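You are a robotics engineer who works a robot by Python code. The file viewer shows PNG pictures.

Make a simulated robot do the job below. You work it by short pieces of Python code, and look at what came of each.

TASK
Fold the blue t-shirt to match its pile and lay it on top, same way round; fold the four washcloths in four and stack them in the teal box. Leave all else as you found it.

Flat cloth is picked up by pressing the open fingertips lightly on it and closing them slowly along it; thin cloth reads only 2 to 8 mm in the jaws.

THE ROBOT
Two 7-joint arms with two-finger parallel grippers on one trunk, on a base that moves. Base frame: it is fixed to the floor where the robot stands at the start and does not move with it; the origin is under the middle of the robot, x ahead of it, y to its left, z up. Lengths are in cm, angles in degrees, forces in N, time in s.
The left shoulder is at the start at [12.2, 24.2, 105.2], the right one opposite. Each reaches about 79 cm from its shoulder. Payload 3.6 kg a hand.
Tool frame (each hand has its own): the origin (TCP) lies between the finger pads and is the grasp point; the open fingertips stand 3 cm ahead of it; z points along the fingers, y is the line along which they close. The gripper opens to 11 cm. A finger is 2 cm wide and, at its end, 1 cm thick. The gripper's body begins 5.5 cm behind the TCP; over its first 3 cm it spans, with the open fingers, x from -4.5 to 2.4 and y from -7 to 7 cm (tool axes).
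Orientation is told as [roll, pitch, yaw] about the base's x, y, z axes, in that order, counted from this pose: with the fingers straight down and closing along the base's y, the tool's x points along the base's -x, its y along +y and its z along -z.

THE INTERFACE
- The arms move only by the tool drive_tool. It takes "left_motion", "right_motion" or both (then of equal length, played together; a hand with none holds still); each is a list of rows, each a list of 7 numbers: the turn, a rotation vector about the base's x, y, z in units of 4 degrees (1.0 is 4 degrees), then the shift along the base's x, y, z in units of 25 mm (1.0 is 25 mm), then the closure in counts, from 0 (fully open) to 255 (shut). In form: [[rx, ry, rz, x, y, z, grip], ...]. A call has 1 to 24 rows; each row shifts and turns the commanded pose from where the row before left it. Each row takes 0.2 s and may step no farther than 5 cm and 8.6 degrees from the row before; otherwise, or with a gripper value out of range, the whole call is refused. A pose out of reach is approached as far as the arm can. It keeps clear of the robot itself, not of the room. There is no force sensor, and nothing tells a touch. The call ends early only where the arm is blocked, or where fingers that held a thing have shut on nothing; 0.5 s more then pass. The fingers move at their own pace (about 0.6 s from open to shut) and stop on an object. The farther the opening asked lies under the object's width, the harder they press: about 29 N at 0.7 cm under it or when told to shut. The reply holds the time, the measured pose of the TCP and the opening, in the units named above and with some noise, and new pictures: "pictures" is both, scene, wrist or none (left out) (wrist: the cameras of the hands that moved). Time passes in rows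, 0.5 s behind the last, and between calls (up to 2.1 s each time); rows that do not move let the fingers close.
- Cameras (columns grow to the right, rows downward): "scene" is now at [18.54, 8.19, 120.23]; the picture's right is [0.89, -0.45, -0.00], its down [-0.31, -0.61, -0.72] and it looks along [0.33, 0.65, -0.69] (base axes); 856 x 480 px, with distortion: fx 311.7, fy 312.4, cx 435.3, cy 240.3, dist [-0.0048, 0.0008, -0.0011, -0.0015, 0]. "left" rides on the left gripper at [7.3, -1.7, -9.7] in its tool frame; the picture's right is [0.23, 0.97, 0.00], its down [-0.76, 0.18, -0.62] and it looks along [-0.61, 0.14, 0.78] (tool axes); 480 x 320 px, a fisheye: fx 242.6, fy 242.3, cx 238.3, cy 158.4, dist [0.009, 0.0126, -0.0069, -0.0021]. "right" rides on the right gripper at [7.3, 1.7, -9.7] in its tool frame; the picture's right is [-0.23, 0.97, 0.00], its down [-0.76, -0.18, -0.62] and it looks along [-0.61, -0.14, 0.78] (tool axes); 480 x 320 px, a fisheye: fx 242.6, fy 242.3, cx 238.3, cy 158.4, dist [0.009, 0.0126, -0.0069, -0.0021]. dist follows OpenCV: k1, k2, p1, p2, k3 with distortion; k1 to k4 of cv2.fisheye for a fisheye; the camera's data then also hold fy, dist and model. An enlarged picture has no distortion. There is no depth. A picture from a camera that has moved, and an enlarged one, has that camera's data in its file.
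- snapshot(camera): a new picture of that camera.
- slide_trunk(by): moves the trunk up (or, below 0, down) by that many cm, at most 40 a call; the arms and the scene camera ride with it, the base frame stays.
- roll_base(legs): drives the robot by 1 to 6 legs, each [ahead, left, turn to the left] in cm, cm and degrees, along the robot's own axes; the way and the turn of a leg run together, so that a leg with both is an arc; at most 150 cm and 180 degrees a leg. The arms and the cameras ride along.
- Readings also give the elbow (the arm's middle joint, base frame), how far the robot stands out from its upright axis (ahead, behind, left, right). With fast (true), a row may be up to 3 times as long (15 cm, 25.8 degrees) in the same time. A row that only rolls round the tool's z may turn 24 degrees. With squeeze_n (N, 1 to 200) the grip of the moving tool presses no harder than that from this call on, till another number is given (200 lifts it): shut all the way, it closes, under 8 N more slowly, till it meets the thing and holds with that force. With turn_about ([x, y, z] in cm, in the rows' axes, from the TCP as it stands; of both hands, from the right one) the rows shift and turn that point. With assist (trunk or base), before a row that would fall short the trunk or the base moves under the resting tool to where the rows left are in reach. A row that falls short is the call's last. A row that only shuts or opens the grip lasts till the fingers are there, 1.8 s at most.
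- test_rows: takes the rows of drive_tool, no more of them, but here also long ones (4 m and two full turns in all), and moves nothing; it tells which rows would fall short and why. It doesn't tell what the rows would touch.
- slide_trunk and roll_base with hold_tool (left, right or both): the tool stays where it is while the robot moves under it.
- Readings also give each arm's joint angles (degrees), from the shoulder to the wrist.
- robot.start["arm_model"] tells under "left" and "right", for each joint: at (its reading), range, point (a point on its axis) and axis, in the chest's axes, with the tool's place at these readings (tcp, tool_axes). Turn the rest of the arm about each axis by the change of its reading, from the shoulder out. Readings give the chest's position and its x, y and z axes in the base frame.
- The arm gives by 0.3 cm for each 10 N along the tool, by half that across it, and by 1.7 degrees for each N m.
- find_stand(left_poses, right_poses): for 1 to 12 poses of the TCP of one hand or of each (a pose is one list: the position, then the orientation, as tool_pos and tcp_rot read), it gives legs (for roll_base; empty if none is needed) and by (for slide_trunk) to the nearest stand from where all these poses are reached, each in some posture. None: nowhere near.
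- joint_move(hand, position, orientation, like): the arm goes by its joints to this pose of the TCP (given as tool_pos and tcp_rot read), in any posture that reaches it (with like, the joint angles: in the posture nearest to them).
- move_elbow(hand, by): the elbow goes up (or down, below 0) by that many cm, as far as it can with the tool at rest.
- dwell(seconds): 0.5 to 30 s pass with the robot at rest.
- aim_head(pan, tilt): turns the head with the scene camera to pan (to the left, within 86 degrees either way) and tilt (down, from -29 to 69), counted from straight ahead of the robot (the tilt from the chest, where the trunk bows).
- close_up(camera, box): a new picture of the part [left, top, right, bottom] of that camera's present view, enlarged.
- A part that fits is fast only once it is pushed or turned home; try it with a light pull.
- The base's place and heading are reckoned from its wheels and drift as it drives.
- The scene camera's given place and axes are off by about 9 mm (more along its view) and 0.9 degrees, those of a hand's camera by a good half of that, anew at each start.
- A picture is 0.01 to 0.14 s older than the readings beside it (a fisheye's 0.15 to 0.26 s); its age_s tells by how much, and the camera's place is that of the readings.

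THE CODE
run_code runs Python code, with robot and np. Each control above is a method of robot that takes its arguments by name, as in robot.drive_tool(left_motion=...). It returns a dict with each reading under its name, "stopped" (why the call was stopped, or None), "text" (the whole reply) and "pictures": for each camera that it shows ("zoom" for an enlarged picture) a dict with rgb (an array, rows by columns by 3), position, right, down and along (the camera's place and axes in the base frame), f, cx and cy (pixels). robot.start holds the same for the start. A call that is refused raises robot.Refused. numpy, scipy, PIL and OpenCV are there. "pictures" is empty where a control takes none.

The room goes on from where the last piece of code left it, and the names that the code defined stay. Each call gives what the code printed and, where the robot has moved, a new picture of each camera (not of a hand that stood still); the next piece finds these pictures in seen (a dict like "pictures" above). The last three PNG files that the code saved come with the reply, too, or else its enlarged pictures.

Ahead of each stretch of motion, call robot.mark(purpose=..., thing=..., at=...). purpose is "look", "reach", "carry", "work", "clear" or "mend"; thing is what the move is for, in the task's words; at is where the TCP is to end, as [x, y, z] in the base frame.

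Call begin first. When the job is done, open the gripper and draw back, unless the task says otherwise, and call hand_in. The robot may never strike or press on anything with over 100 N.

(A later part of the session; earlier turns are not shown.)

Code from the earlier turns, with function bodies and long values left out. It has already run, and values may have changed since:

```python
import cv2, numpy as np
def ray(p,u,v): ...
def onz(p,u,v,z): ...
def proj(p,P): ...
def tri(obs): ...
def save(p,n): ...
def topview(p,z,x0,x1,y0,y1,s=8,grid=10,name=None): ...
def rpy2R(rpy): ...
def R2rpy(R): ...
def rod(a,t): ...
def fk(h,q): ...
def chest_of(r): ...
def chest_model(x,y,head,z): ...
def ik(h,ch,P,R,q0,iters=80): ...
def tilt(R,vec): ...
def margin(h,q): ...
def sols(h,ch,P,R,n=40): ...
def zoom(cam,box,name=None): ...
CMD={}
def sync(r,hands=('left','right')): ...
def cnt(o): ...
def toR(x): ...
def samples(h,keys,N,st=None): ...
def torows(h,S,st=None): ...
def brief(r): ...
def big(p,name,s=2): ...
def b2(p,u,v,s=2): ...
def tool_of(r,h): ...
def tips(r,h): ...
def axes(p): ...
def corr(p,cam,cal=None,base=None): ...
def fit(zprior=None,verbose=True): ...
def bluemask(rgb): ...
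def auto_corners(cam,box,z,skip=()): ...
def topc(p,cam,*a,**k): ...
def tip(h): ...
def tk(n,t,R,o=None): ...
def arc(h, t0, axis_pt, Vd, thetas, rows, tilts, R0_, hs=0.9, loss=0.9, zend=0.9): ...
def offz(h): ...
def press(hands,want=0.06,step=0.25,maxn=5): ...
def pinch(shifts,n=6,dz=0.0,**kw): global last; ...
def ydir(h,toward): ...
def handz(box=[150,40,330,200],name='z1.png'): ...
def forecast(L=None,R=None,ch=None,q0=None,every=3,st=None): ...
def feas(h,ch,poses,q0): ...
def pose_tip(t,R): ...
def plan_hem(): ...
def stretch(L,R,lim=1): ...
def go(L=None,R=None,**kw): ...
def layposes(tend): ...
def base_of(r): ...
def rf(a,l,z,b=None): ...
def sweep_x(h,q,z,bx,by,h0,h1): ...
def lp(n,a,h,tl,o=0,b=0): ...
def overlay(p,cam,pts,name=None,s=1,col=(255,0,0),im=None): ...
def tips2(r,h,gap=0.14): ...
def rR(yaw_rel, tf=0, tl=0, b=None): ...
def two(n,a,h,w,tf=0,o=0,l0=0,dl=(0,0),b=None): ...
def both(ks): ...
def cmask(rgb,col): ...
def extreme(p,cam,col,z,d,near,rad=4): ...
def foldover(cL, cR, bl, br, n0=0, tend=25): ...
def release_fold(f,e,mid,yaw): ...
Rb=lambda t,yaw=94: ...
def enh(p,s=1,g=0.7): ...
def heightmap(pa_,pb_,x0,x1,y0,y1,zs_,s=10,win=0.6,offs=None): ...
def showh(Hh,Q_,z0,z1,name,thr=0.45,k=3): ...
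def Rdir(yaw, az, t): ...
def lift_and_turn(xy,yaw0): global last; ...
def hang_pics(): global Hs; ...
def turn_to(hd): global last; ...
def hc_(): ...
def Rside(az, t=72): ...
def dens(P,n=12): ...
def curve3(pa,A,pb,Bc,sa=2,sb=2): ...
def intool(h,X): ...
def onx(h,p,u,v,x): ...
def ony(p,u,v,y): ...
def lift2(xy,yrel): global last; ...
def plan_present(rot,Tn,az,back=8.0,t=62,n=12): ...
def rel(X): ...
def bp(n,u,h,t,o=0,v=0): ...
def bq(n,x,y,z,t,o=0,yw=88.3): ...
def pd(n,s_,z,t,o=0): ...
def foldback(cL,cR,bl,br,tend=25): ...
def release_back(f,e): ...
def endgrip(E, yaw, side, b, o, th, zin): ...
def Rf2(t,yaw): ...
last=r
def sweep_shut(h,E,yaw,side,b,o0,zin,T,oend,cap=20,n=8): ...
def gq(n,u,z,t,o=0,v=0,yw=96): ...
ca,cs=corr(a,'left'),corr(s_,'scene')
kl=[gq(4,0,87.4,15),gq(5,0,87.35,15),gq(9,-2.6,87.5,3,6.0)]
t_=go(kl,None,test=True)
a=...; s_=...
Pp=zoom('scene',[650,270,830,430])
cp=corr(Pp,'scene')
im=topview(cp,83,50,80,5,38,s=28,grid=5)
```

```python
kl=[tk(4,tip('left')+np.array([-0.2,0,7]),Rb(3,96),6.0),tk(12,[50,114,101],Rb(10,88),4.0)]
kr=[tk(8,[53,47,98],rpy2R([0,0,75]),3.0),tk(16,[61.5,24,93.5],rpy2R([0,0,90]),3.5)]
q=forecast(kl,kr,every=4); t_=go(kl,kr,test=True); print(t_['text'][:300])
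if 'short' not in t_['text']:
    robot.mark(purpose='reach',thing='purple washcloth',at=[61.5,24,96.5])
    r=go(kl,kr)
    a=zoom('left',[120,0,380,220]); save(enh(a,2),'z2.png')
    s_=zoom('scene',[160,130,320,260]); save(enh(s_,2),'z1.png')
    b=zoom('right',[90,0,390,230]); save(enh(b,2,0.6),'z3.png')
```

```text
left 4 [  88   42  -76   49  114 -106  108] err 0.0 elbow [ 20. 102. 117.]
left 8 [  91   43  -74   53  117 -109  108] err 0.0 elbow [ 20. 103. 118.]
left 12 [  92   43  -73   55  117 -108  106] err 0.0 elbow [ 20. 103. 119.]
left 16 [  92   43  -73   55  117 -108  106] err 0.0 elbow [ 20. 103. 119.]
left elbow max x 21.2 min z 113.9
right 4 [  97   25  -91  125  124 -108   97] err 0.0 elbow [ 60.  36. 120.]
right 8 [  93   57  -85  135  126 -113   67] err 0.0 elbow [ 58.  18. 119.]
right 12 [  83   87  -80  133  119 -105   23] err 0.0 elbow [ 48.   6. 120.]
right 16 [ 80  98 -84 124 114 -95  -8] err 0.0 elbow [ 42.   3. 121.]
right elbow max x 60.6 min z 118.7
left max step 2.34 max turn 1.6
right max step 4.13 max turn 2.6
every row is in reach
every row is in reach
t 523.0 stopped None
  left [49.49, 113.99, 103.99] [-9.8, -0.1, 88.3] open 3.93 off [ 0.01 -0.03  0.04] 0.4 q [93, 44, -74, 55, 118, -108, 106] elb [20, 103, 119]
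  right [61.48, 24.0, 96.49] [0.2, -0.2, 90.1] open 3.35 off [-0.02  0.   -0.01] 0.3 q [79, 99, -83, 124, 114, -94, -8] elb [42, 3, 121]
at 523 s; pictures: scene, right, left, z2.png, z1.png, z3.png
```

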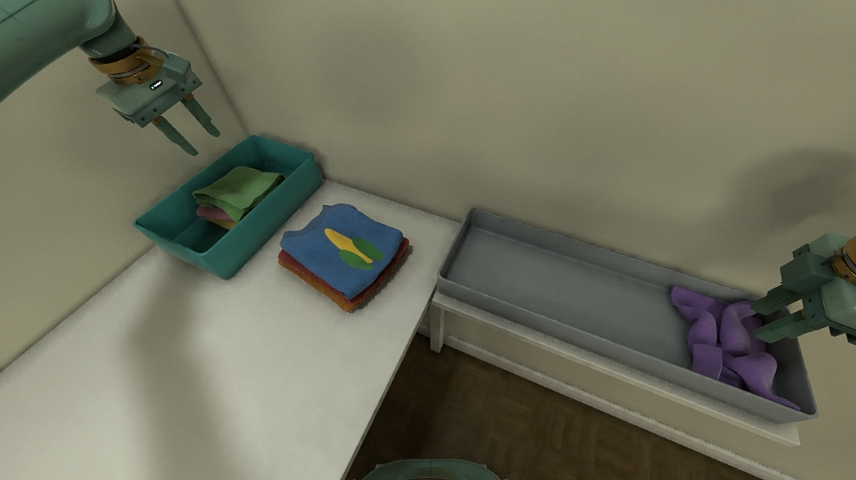

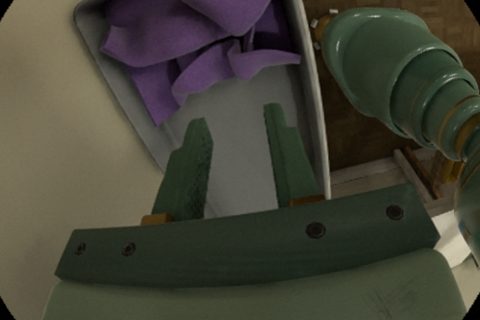

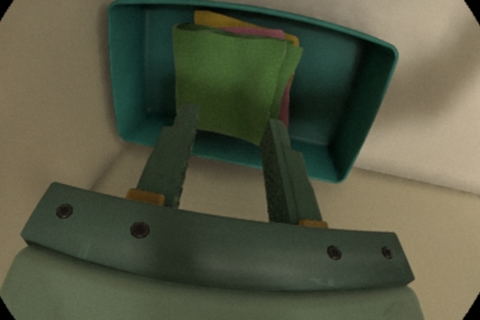

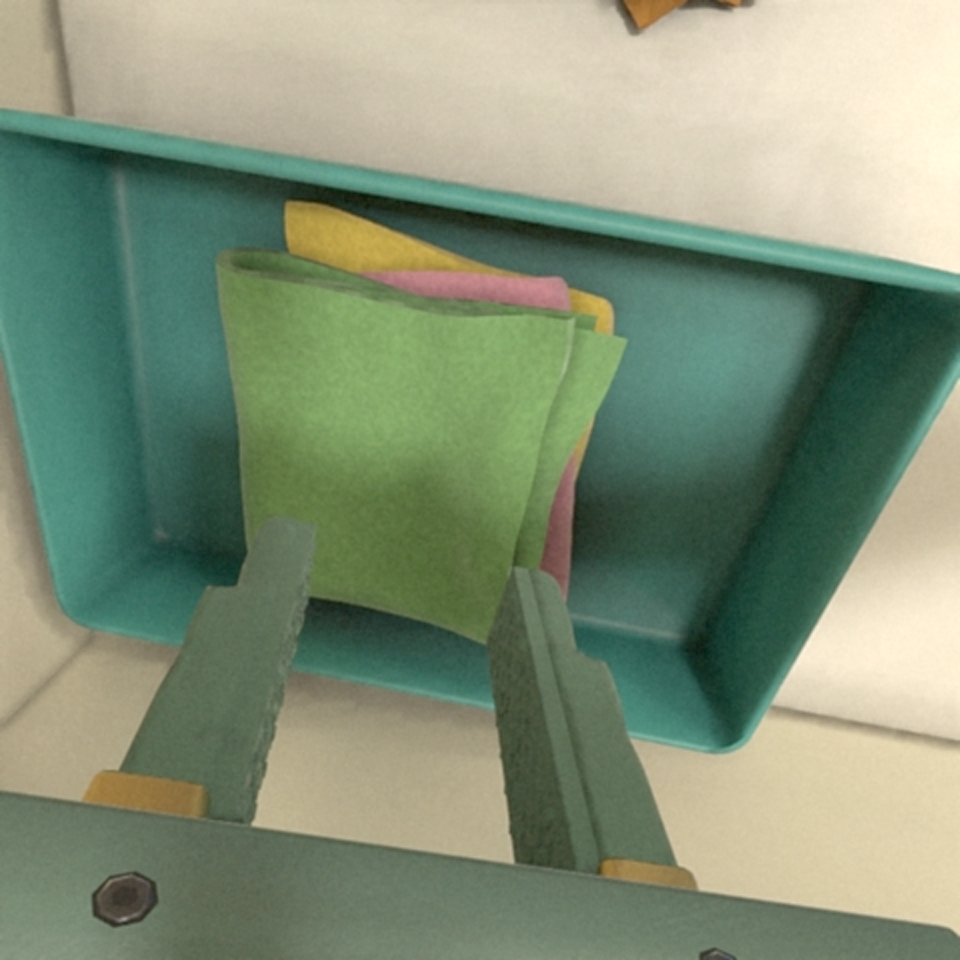

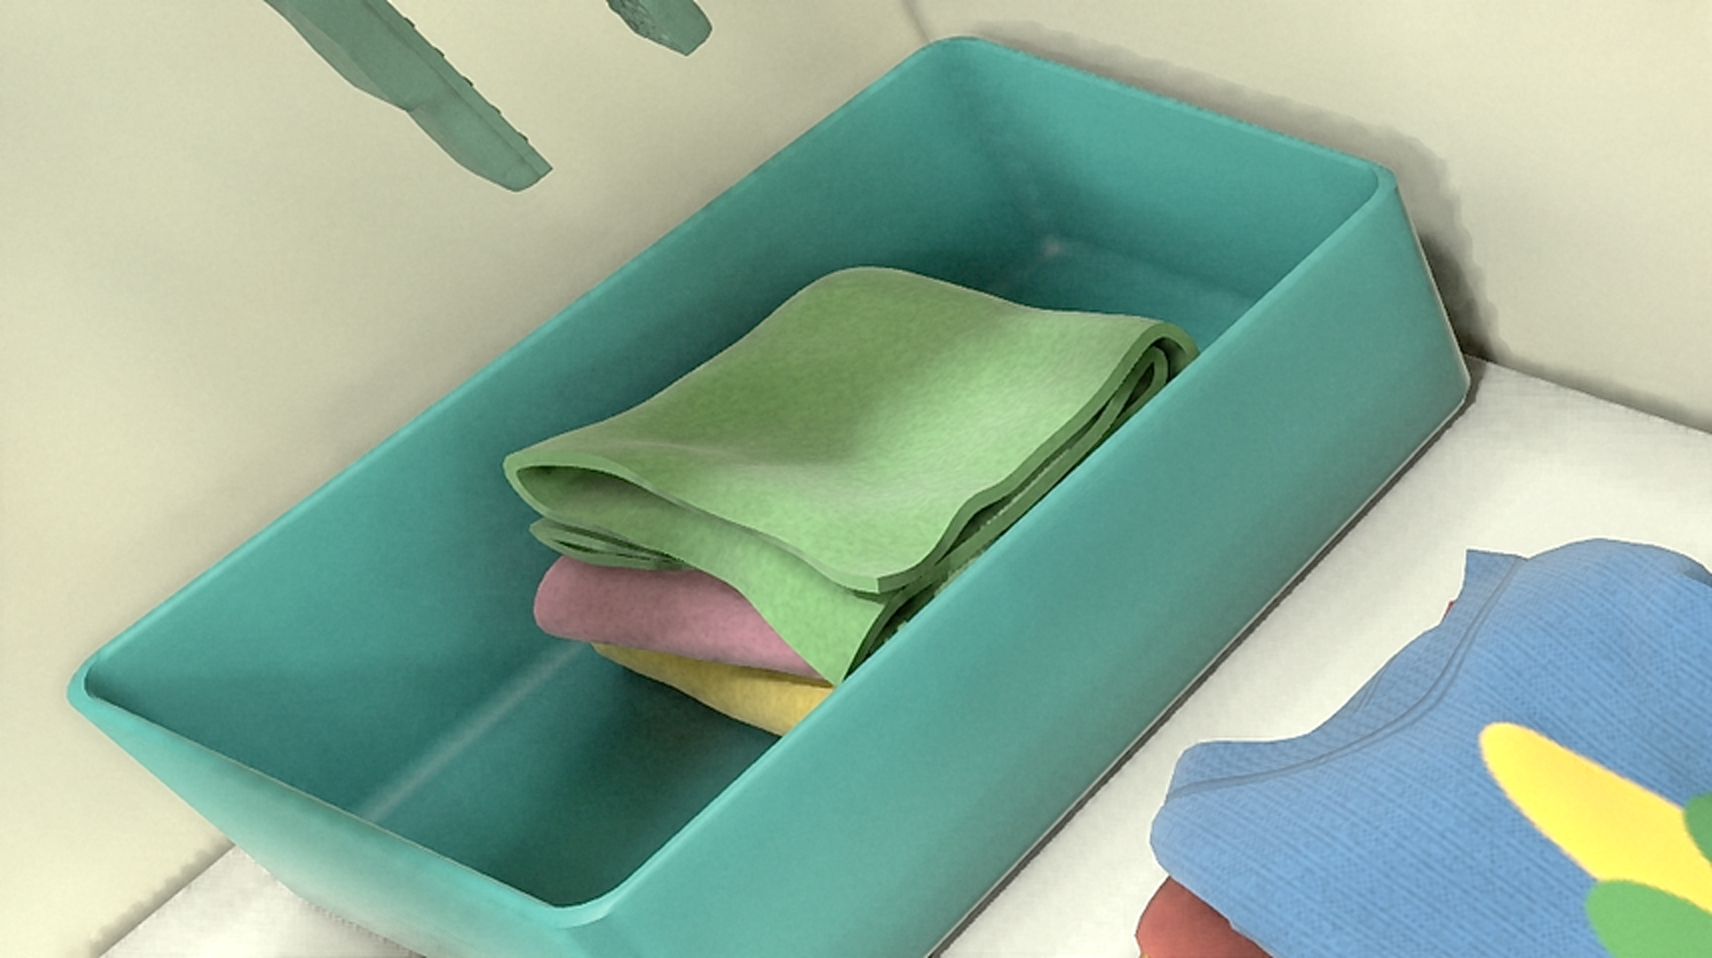

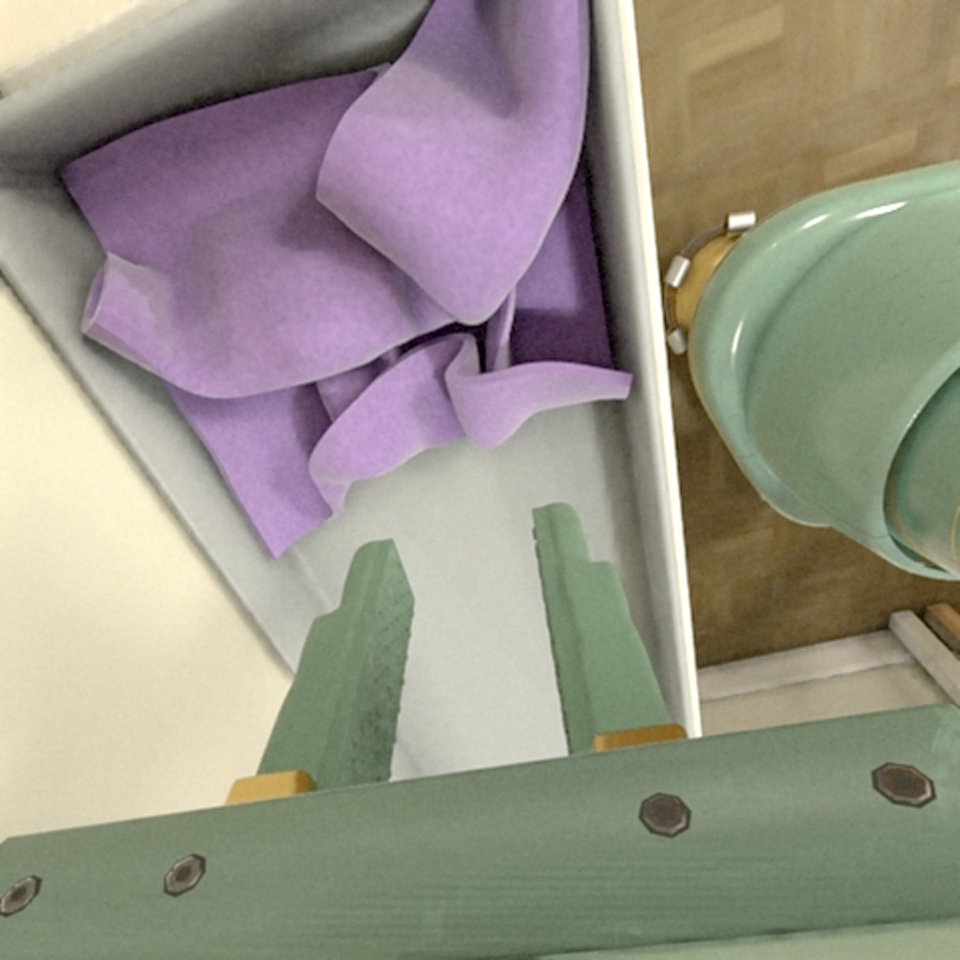

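```python
G3=dict(left=a,scene=s_)
b=zoom('right',[205,25,325,115]); save(enh(b,2,0.6),'z3.png')
sp=zoom('scene',[675,325,755,395]); save(enh(sp,2,0.6),'z1.png')
```

```text
at 523 s; pictures: z3.png, z1.png
```

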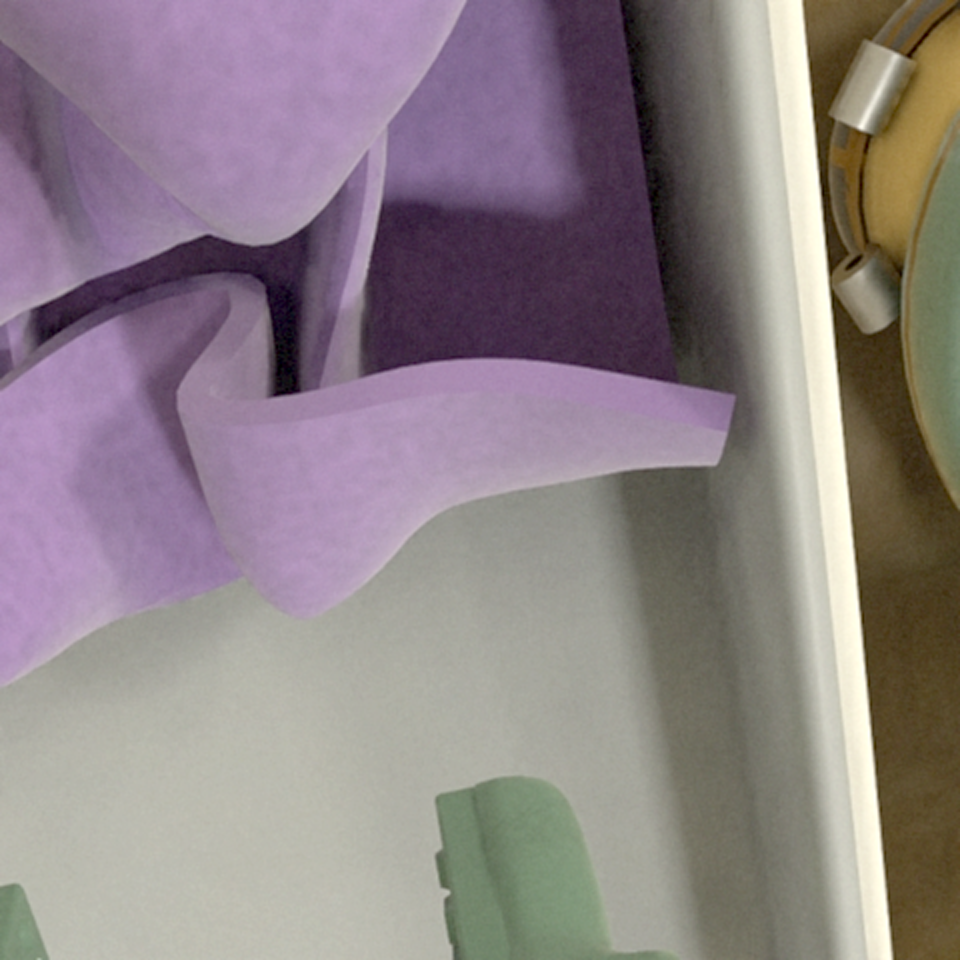

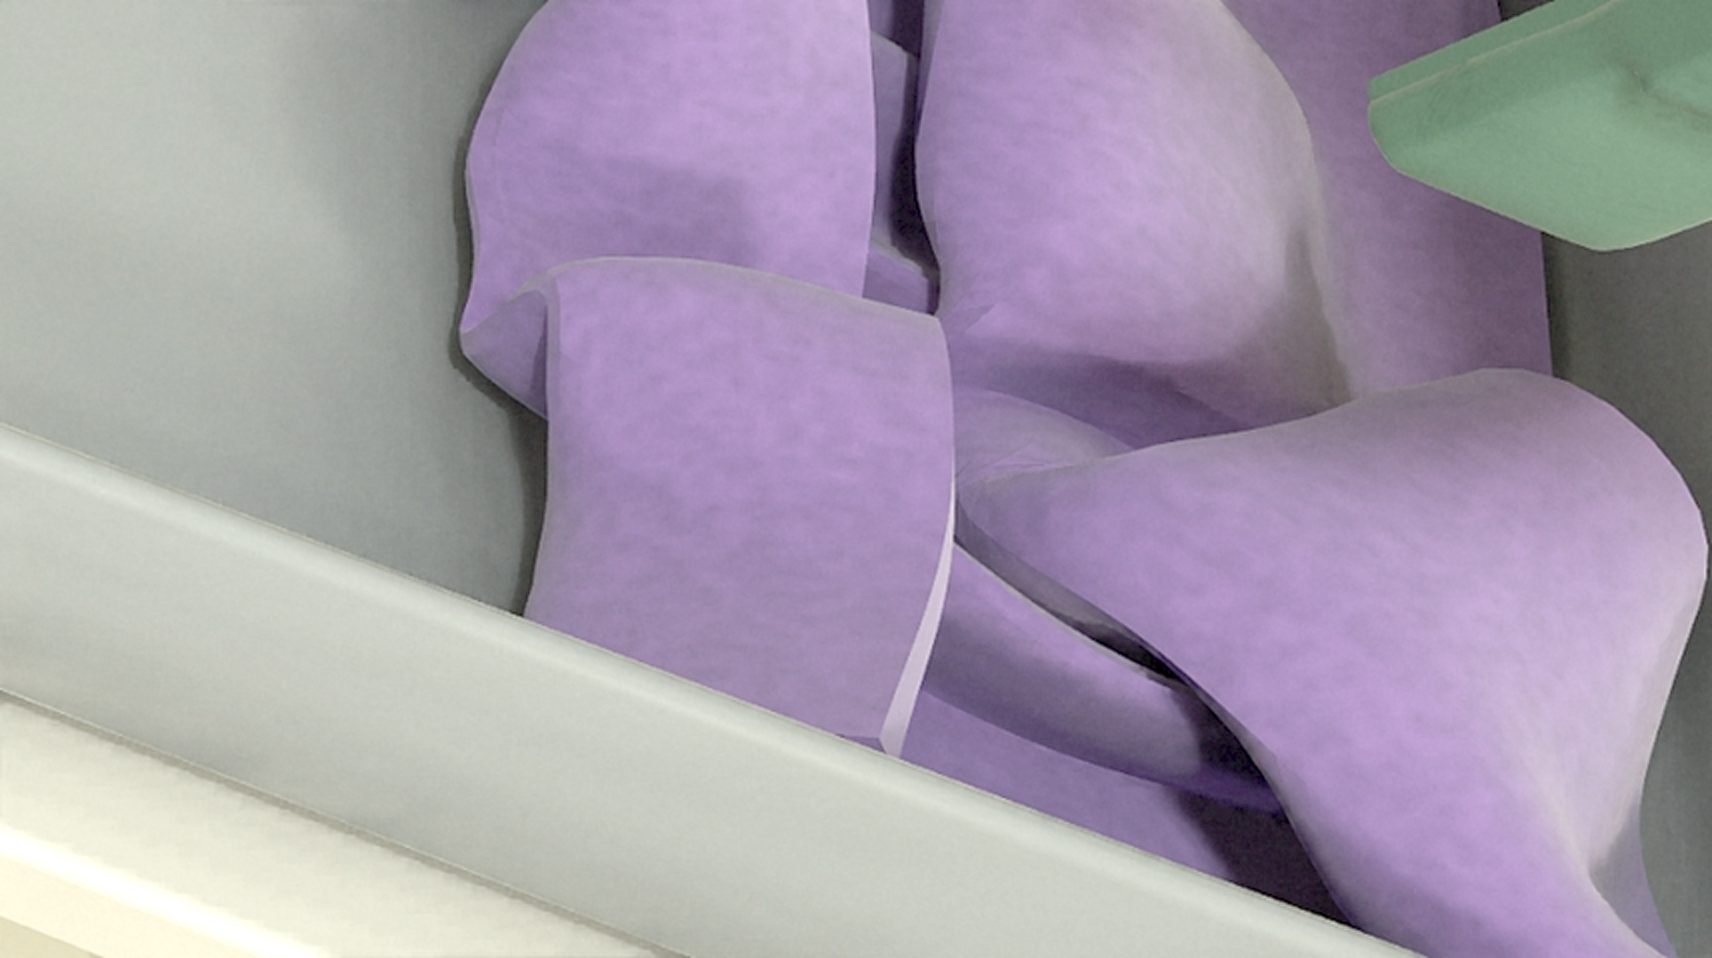

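```python
cb,cp=corr(b,'right'),corr(sp,'scene')
Cc,e=tri([b2(cb,730,413),b2(cp,892,745)]); print('corner',Cc,e)
print(tri([b2(cb,192,400),b2(cp,938,320)]))
print('top edge'); Te=curve3(cb,[(680,400),(600,386),(520,378),(440,382),(340,402),(250,412)],cp,[(892,745),(915,660),(938,580),(952,500),(952,420),(945,350),(938,320)])
print('foot'); Ft=curve3(cb,[(300,615),(360,585),(440,515),(560,485),(715,465)],cp,[(550,280),(548,400),(545,500),(528,610),(500,700),(470,800)])
print('rim'); Rm=curve3(cb,[(800,200),(825,450),(850,700)],cp,[(0,440),(400,585),(800,735),(1300,935),(1700,1090)])
for z in (80.3,82,84,85.5): print(z,np.round(onz(*b2(cb,715,465),z),1),np.round(onz(*b2(cb,730,413),z),1),np.round(onz(*b2(cb,810,450),z),1),np.round(onz(*b2(cb,715,480),z),1))
```

```text
corner [55.81 23.76 85.08] [0.25, 0.25]
(array([62.08, 22.39, 83.97]), [0.27, 0.27])
top edge
(680, 400) [56.2 23.5 84.6] 0.12 0
(600, 386) [57.  23.2 84.2] 0.01 4
(520, 378) [57.9 22.9 84. ] 0.0 13
(440, 382) [58.9 22.7 84.1] 0.01 24
(340, 402) [60.1 22.6 84.2] 0.02 38
(250, 412) [61.2 22.5 84.1] 0.01 51
foot
(300, 615) [61.3 25.8 82.6] 0.02 3
(360, 585) [60.4 25.7 82.3] 0.01 11
(440, 515) [59.1 25.2 81.5] 0.02 27
(560, 485) [57.3 25.4 81.2] 0.0 43
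(715, 465) [55.3 25.7 81.2] 0.15 60
rim
(800, 200) [55.  21.2 86.5] 0.04 36
(825, 450) [54.9 23.8 86.5] 0.02 29
(850, 700) [54.7 26.8 86.7] 0.01 21
80.3 [55.  25.9 80.3] [54.7 25.3 80.3] [53.6 26.1 80.3] [55.  26.2 80.3]
82 [55.3 25.3 82. ] [55.1 24.7 82. ] [54.  25.4 82. ] [55.3 25.5 82. ]
84 [55.6 24.6 84. ] [55.4 24.  84. ] [54.5 24.7 84. ] [55.7 24.7 84. ]
85.5 [55.9 24.  85.5] [55.7 23.5 85.5] [54.8 24.1 85.5] [55.9 24.2 85.5]
at 523 s; pictures: none, as the robot has not moved
```

```python
Rg=Rdir(-8,82,24); d=Rg[:,2]
E0=np.array([57.4,23.1,84.2]); tg=np.array([57.5,24.15,82.45]); print(d,tg)
kr=[tk(12,tg-4.0*d,Rg,2.4)]
kl=[tk(6,[45,103,103],Rb(15,50),3.0),tk(14,rf(38,25,102),rR(-90,0,-45),3.0)]
q=forecast(kl,kr,every=4); t_=go(kl,kr,test=True); print(t_['text'][:300])
if 'short' not in t_['text']:
    robot.mark(purpose='reach',thing='purple washcloth',at=[float(v) for v in tg-3*d])
    r=go(kl,kr)
    b=zoom('right',[160,40,320,190]); save(enh(b,2,0.6),'z3.png')
    sp=zoom('scene',[675,315,785,400]); save(enh(sp,2,0.6),'z1.png')
```

```text
[ 0.06  0.4  -0.91] [57.5  24.15 82.45]
left 4 [  90   53  -71   77  125 -110   97] err 0.0 elbow [ 15. 105. 119.]
left 8 [ 78  66 -60 105 126 -98  63] err 0.0 elbow [  7. 105. 117.]
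left 12 [ 56  82 -49 121 138 -76 -16] err 0.0 elbow [ -2. 104. 117.]
left 14 [ 53  82 -48 120 145 -79 -40] err 0.0 elbow [ -2. 104. 117.]
left elbow max x 19.2 min z 116.4
right 4 [ 77 101 -87 121 117 -84   9] err 0.0 elbow [ 41.   2. 122.]
right 8 [ 74 107 -95 120 117 -62  27] err 0.0 elbow [ 38.   1. 123.]
right 12 [  72  111 -102  120  116  -46   42] err 0.0 elbow [ 36.   1. 123.]
right 14 [  72  111 -102  120  116  -46   42] err 0.0 elbow [ 36.   1. 123.]
right elbow max x 42.3 min z 121.2
left max step 1.39 max turn 8.4
right max step 0.58 max turn 5.2
every row is in reach
every row is in reach
t 529.3 stopped None
  left [33.35, 91.13, 104.13] [0.3, -45.2, -62.8] open 3.03 off [0.03 0.02 0.01] 0.3 q [54, 82, -48, 120, 146, -78, -40] elb [-2, 104, 117]
  right [57.13, 21.42, 88.85] [23.9, 0.2, -7.8] open 2.45 off [0.03 0.09 0.01] 0.3 q [74, 110, -103, 120, 116, -47, 42] elb [36, 1, 123]
at 529 s; pictures: scene, right, left, z3.png, z1.png
```

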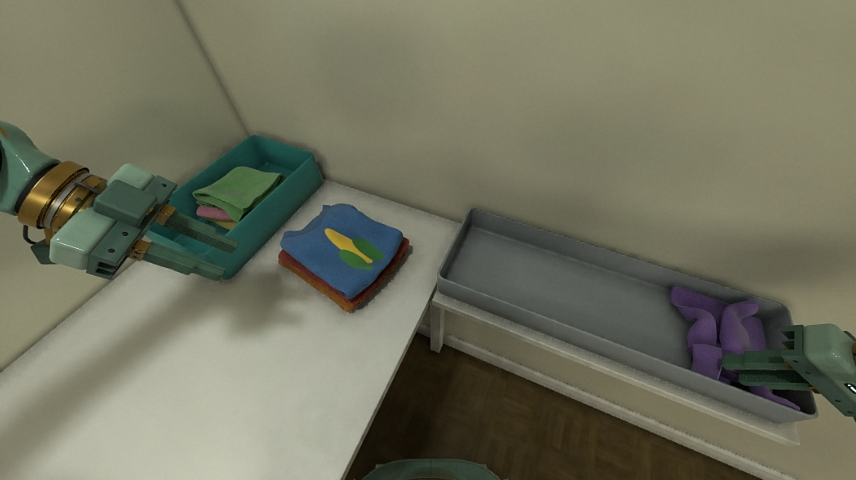

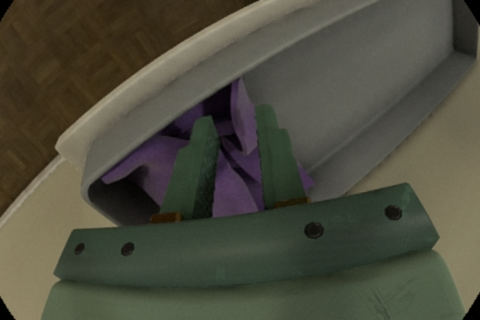

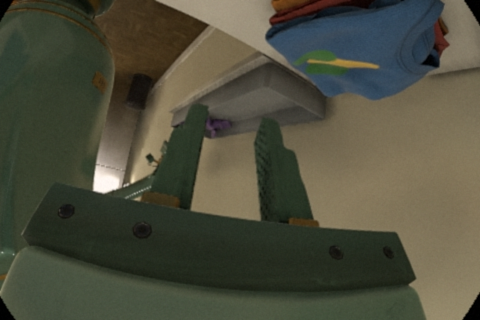

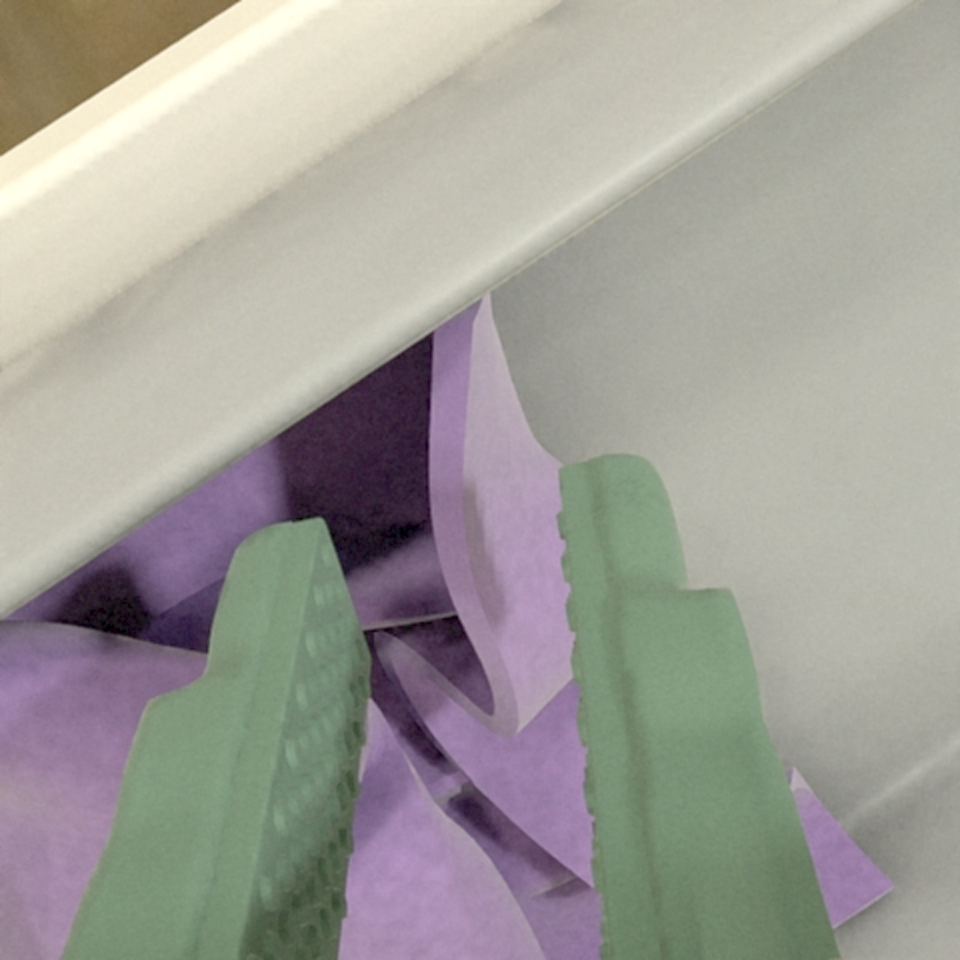

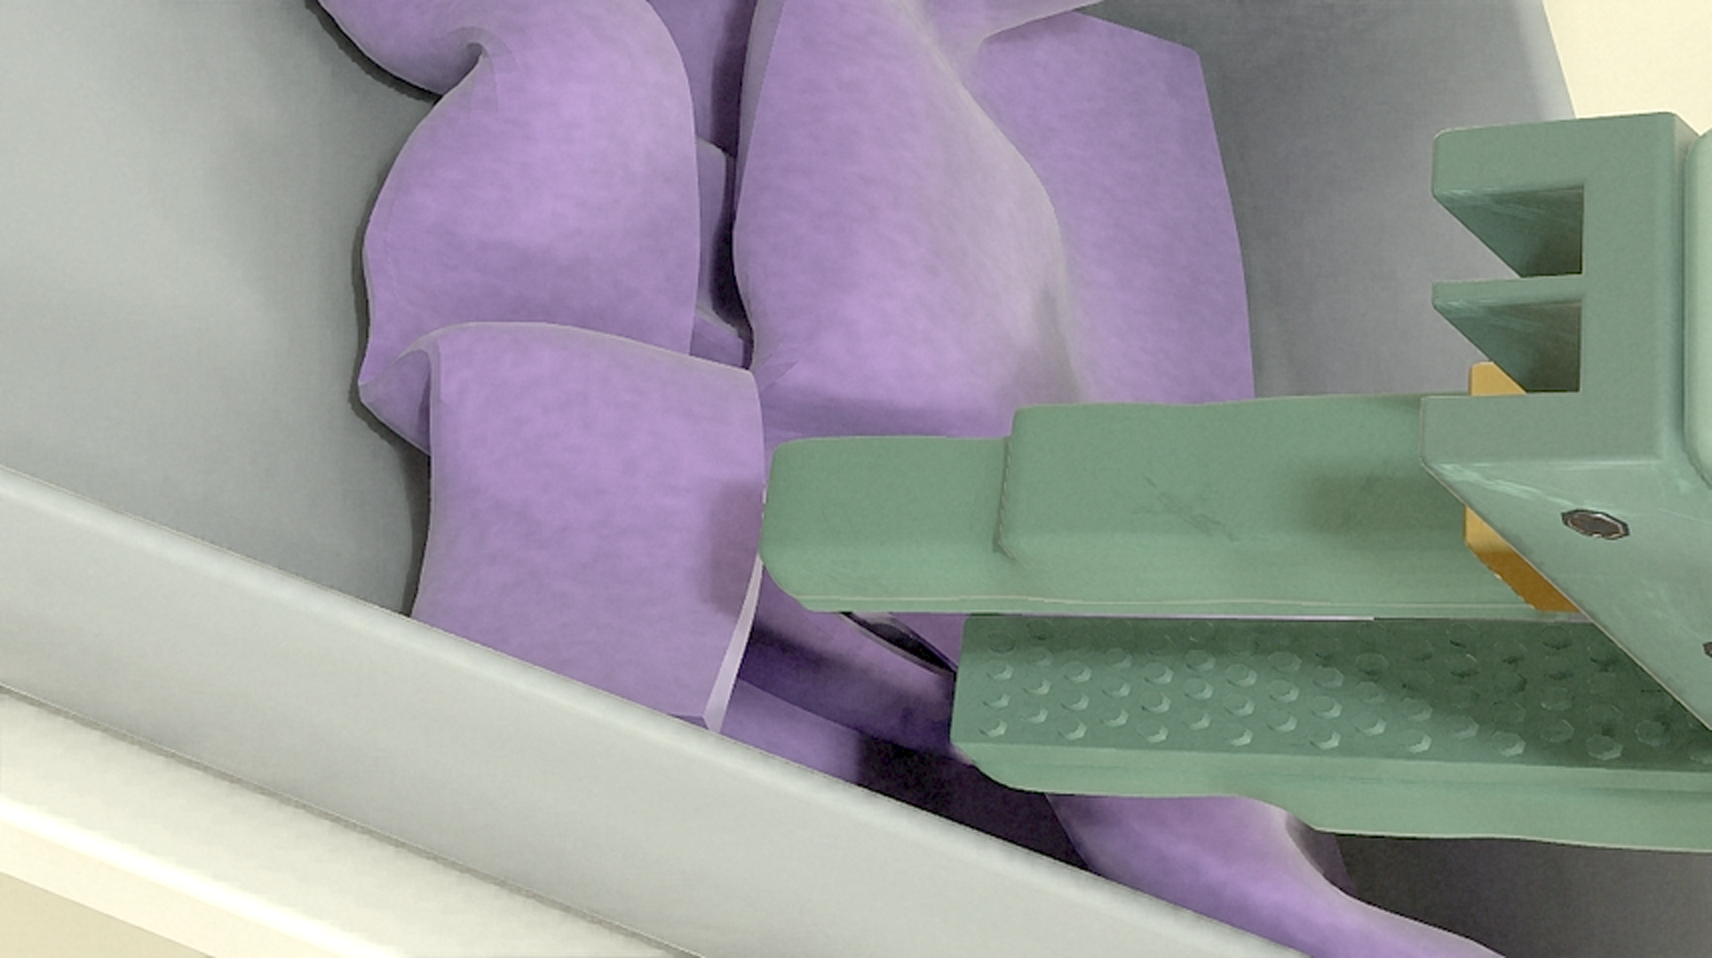

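```python
cb2=corr(b,'right')
X,e=tri([b2(cb,192,405),b2(cb2,508,725)]); print('bend',X,e,intool('right',X))
Te=curve3(cb,[(680,403),(600,388),(520,378),(440,382),(340,402)],cb2,[(458,280),(453,330),(447,400),(446,480),(452,550),(475,625),(505,700)])
for X in Te: print(intool('right',X))
print('rim'); Rm=curve3(cb,[(790,200),(815,450),(840,700)],cb2,[(0,615),(250,452),(490,290),(700,150),(920,0)])
for X in Rm: print(intool('right',X))
cp2=corr(sp,'scene'); Rr=rpy2R(last['right_tcp_rot']); Pr=np.array(last['right_tool_pos'])
for x,y in ((1,1.22),(1,-1.22),(-1,-1.22)):
    X=Pr+Rr@np.array([x,y,3]); print(x,y,np.round(proj(cp2,X)*2),np.round(proj(cb2,X)*2))
```

```text
bend [61.96 22.59 83.33] [0.13, 0.13] [-4.65 -0.57  5.77]
(680, 403) [56.2 23.2 85.4] 0.0 30
(600, 388) [57.1 22.7 85.7] 0.0 46
(520, 378) [57.9 22.9 84.5] 0.07 47
(440, 382) [58.8 23.1 83.2] 0.07 48
(340, 402) [60.2 23.7 80.7] 0.0 45
[1.13 0.13 3.86]
[ 0.15 -0.06  3.38]
[-0.62 -0.34  4.56]
[-1.49 -0.58  5.88]
[-2.74 -0.91  8.54]
rim
(790, 200) [55.  21.3 85.8] 0.05 12
(815, 450) [54.8 24.  85.8] 0.01 23
(840, 700) [54.6 27.2 85.8] 0.03 37
[ 2.09 -1.63  2.61]
[2.63 0.79 3.74]
[3.25 3.65 4.97]
1 1.22 [[801. 665.]] [[545. 465.]]
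1 -1.22 [[940. 788.]] [[328. 513.]]
-1 -1.22 [[952. 656.]] [[380. 655.]]
at 529 s; pictures: none, as the robot has not moved
```

```python
for uv in ((600,388),(520,378)): print(intool('right',onz(*b2(cb,*uv),83.6)))
Rr=CMD['right']['R']; sh=Rr@np.array([0.2,0.0,4.4])
r=go(None,[(5,CMD['right']['p']+sh,Rr,2.4)])
b=zoom('right',[160,40,320,190]); save(enh(b,2,0.6),'z3.png')
sp=zoom('scene',[675,315,785,400]); save(enh(sp,2,0.6),'z1.png')
```

```text
[ 0.48 -0.34  5.59]
[-0.52 -0.55  5.5 ]
t 530.7 stopped None
  left [33.35, 91.14, 104.15] [0.2, -45.1, -62.6] open 3.03 off [0.03 0.03 0.03] 0.3 q [54, 82, -48, 120, 146, -78, -40] elb [-2, 104, 117]
  right [57.12, 23.2, 84.76] [23.8, 0.1, -7.8] open 2.45 off [-0.03  0.07 -0.07] 0.3 q [71, 104, -107, 118, 108, -37, 44] elb [40, 2, 122]
at 531 s; pictures: scene, right, z3.png, z1.png
```

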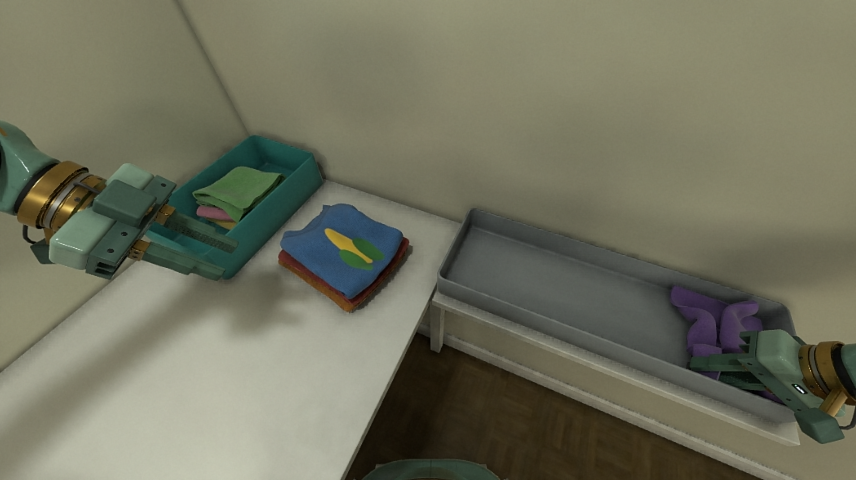

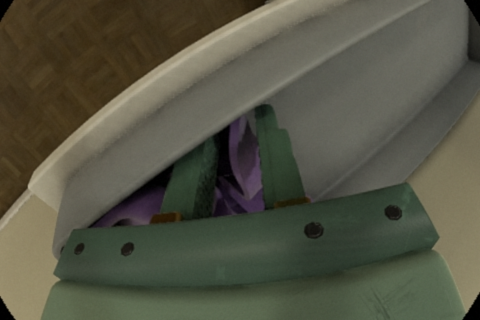

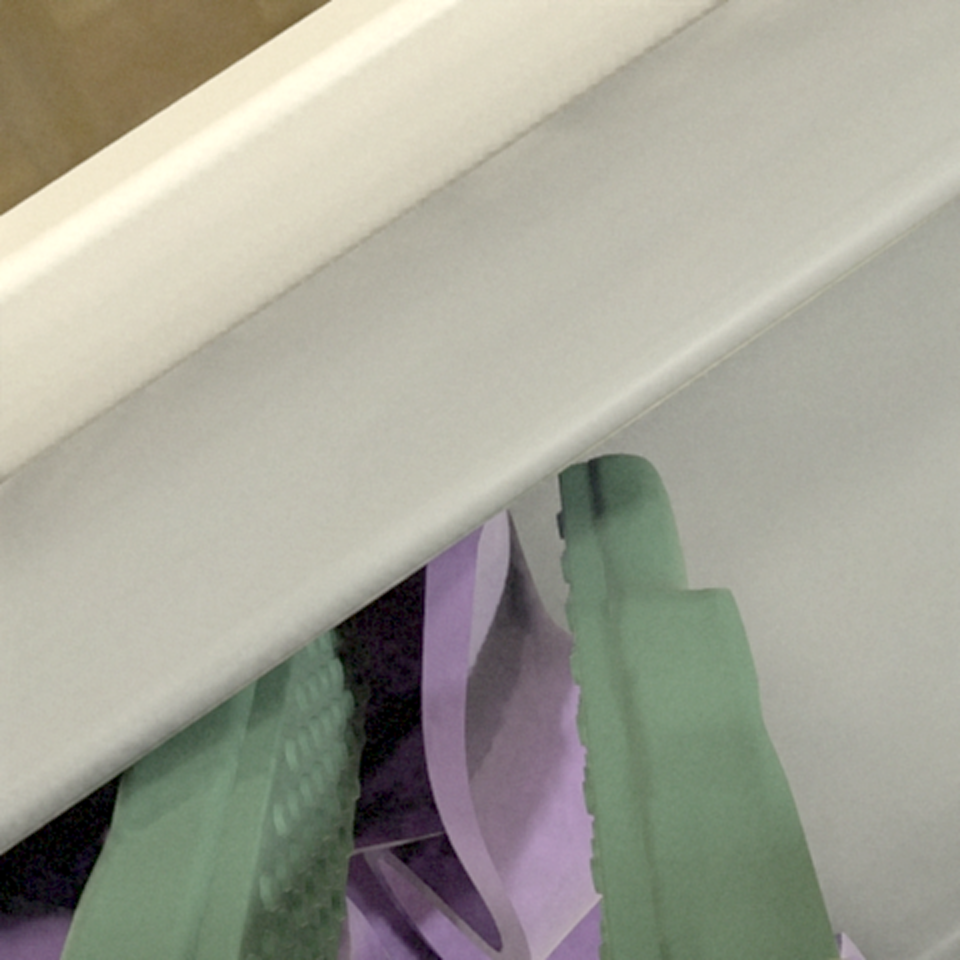

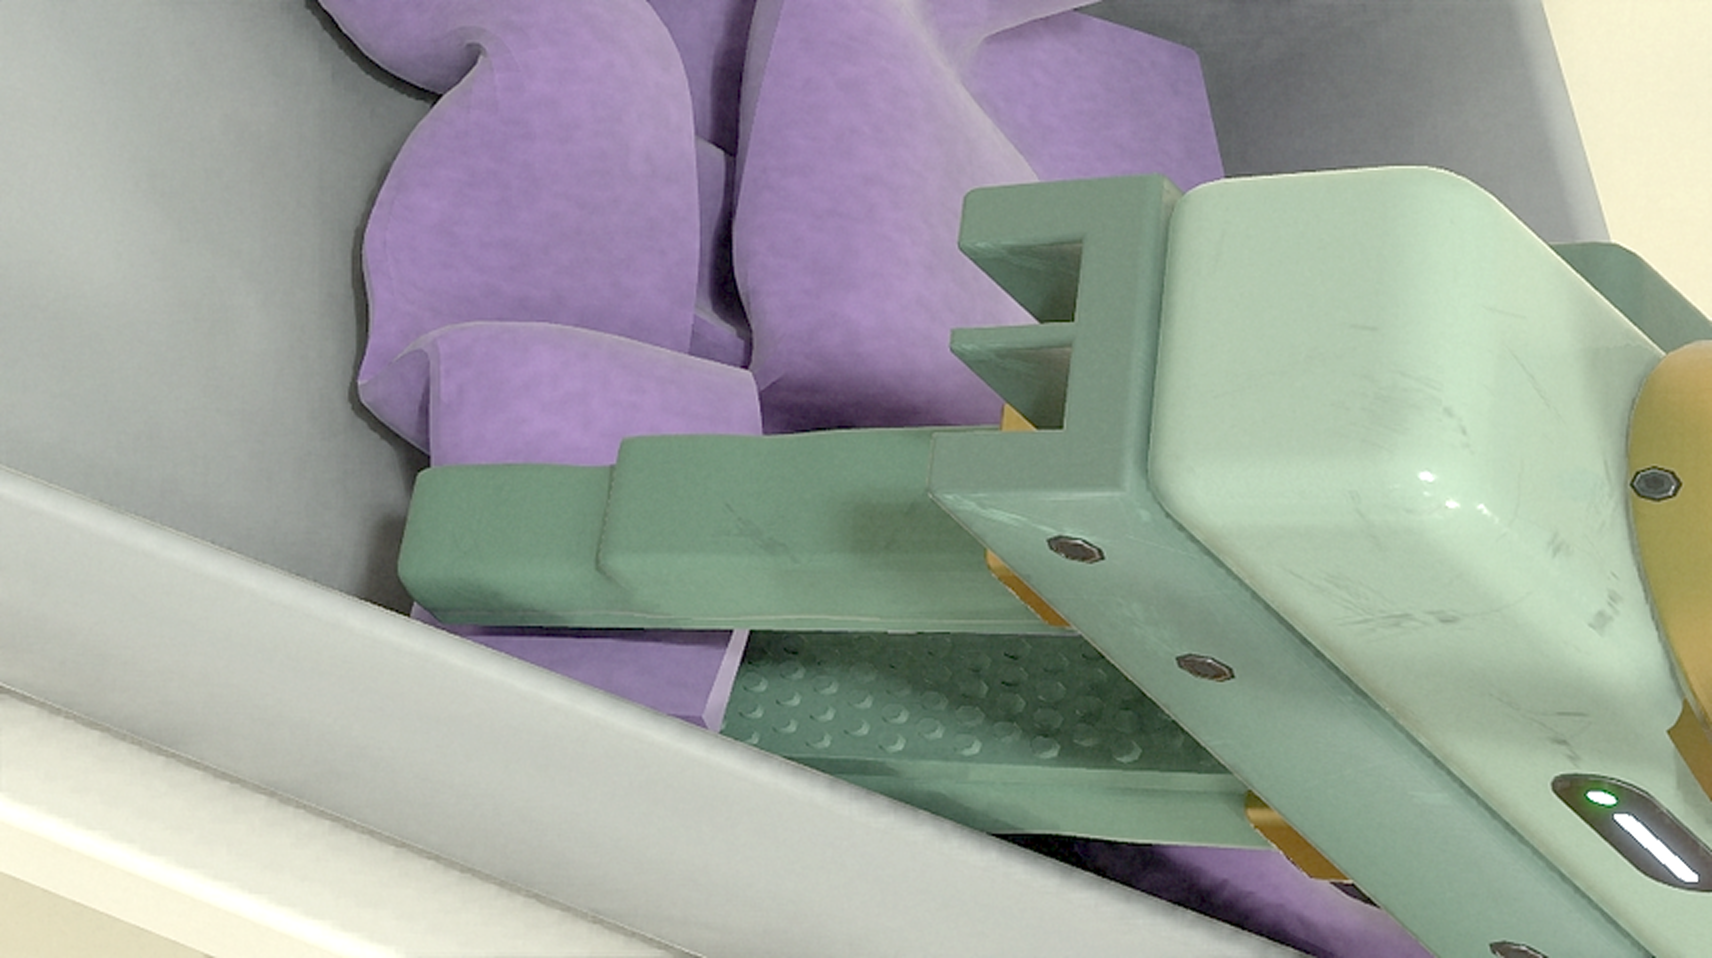

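```python
r=pinch({'right':[0,0,0]},n=3)
if 0.15<r['right_opening']<0.45:
    robot.mark(purpose='carry',thing='purple washcloth',at=[12,89,131])
    kr=[tk(3,[58.3,23.8,87],Rdir(-3,85,18),0),tk(9,[60.3,23.5,99],rpy2R([0,0,25]),0)]
    t_=go(None,kr,test=True); print(t_['text'][:200])
    if 'short' not in t_['text']:
        r=go(None,kr)
        b=zoom('right',[130,10,350,200]); save(enh(b,2,0.6),'z3.png')
```

```text
t 532.4 stopped None
  left [33.35, 91.14, 104.14] [0.2, -45.1, -62.6] open 3.03 off [0.03 0.03 0.02] 0.3 q [54, 82, -48, 120, 146, -78, -40] elb [-2, 104, 117]
  right [57.11, 23.18, 84.81] [24.1, -0.2, -7.8] open 0.32 off [-0.04  0.05 -0.02] 0.3 q [71, 104, -107, 118, 108, -37, 44] elb [40, 2, 122]
right max step 2.71 max turn 6.5
every row is in reach
every row is in reach
t 534.6 stopped None
  left [33.36, 91.15, 104.14] [0.2, -45.1, -62.6] open 3.03 off [0.04 0.04 0.02] 0.3 q [54, 82, -48, 120, 146, -79, -40] elb [-2, 104, 117]
  right [60.29, 23.55, 102.09] [0.0, -0.2, 25.2] open 0.32 off [-0.01  0.05  0.09] 0.3 q [72, 103, -66, 127, 126, -103, 60] elb [40, 2, 123]
at 535 s; pictures: scene, right, z3.png
```

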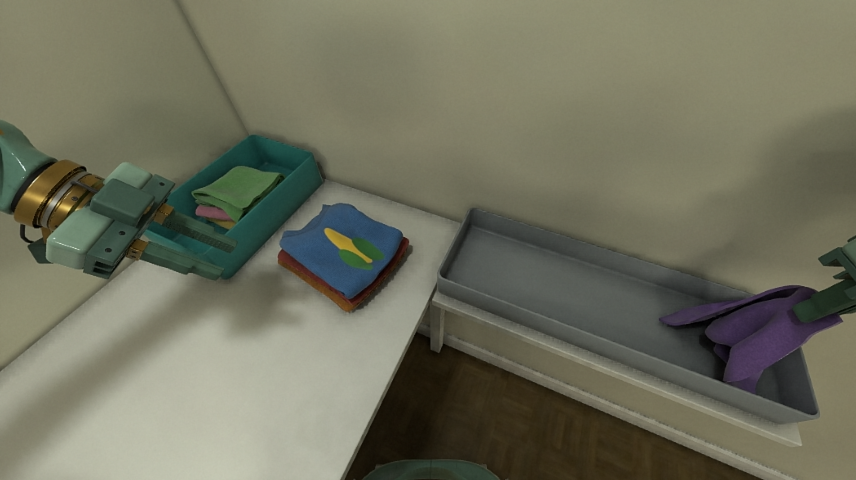

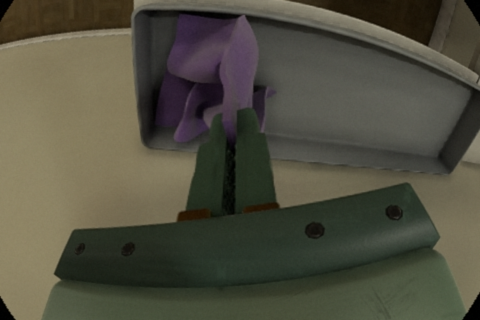

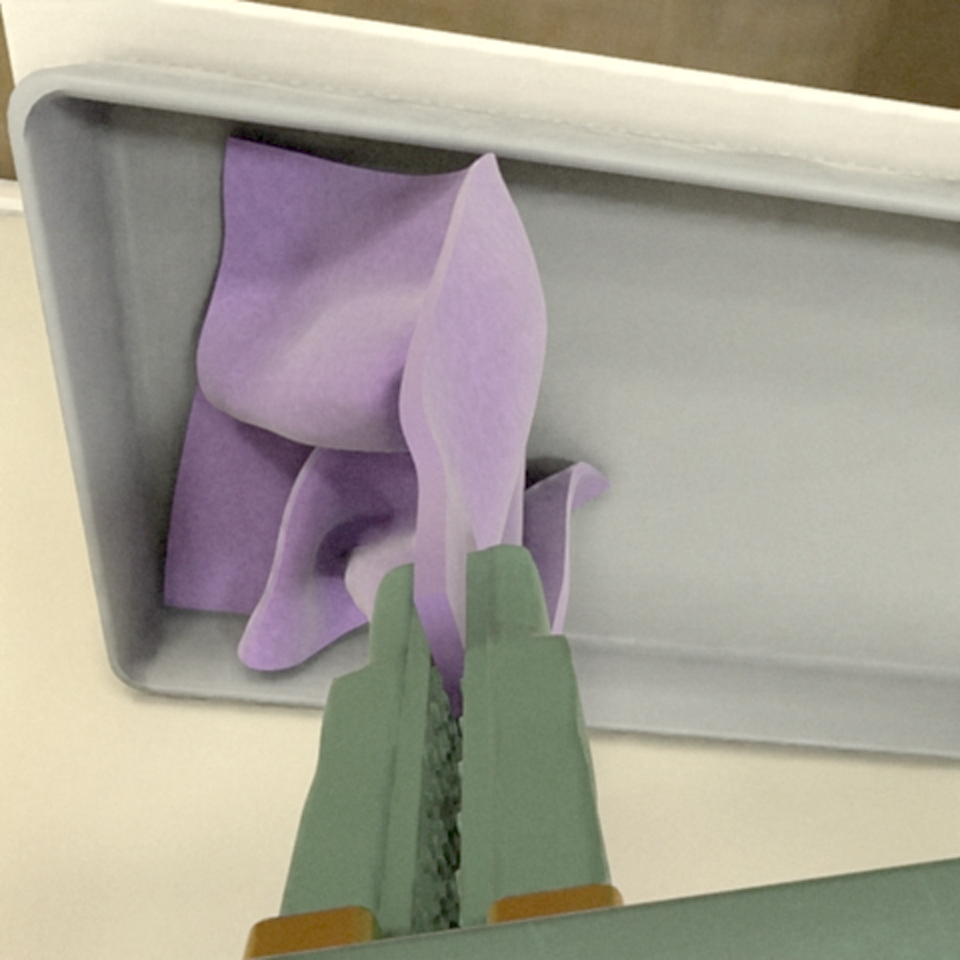

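```python
r=robot.slide_trunk(by=10); last=r; sync(r); CMD['right']['o']=0.0; brief(r)
Rk=CMD['right']['R']
kr=[tk(5,[59.5,25,121],rR(5),0),tk(9,[57,36,127.5],rR(20),0),tk(18,rf(39,-2,128),rR(45),0)]
kl=[tk(18,rf(38,23,110),rR(-90,0,-45),3.0)]
q=forecast(kl,kr,every=3); t_=go(kl,kr,test=True); print(t_['text'][:300]); b0=base_of(last)
print('sweep',sweep_x('right',q['right'],130.3,b0[0],b0[1],b0[2],94))
```

```text
t 537.1 stopped None
  left [33.37, 91.08, 114.07] [-0.1, -45.3, -62.2] open 3.03 off [0. 0. 0.] 0.0 q [43, 74, -37, 115, 144, -87, -34] elb [-2, 103, 124]
  right [60.37, 23.61, 111.93] [0.1, -0.1, 25.0] open 0.32 off [0. 0. 0.] 0.0 q [26, 106, -31, 123, 125, -90, 54] elb [41, 3, 138]
left 3 [ 42  74 -37 115 143 -87 -34] err 0.0 elbow [ -2. 103. 124.]
left 6 [ 42  74 -37 115 143 -86 -34] err 0.0 elbow [ -1. 103. 124.]
left 9 [ 42  73 -37 115 141 -85 -34] err 0.0 elbow [ -1. 103. 123.]
left 12 [ 42  72 -38 116 140 -85 -34] err 0.0 elbow [ -1. 103. 123.]
left 15 [ 41  72 -38 116 139 -84 -33] err 0.0 elbow [ -1. 103. 123.]
left 18 [ 41  71 -38 116 139 -84 -33] err 0.0 elbow [ -1. 103. 123.]
left elbow max x -0.7 min z 122.5
right 3 [ 25 110 -20 122 137 -99  53] err 0.0 elbow [ 40.   3. 140.]
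right 6 [  18  117   -3  119  153 -107   51] err 0.0 elbow [ 39.   5. 144.]
right 9 [  -5  124   29  118  162 -107   54] err 0.1 elbow [ 43.  10. 148.]
right 12 [ -34  134   64  115  162 -109   66] err 0.1 elbow [ 50.  19. 148.]
right 14 [ -56  145   90  109  161 -120   81] err 0.6 elbow [ 55.  27. 144.]
right 15 [ -47  145   80  109  154 -102   67] err 4.1 elbow [ 56.  28. 143.]
right 16 [-48 145  80 108 150 -96  64] err 6.9 elbow [ 56.  28. 143.]
right 17 [-48 145  80 108 147 -93  62] err 8.8 elbow [ 56.  28. 143.]
right 18 [-48 145  80 108 146 -91  61] err 9.4 elbow [ 56.  28. 143.]
right elbow max x 55.8 min z 138.1
left max step 0.23 max turn 0.0
right max step 4.61 max turn 4.0
right hand would fall short: row 15, 16, 17, 18 (row 15: joint 2 at its end (1 is at the shoulder); short by 3.8 cm and 3.0 degrees; another posture of the arm reaches the last pose; with assist the robot looks for a place from which the rows are in reach)
right hand would fall short: row 15, 16, 17, 18 (row 15: joint 2 at its end (1 is at the shoulder); short by 3.8 cm and 3.0 degrees; another posture of the arm reaches the last pose; with assist the robot looks for a place from which the rows are in reach)
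sweep 66.14003437200458
at 537 s; pictures: scene, right, left
```

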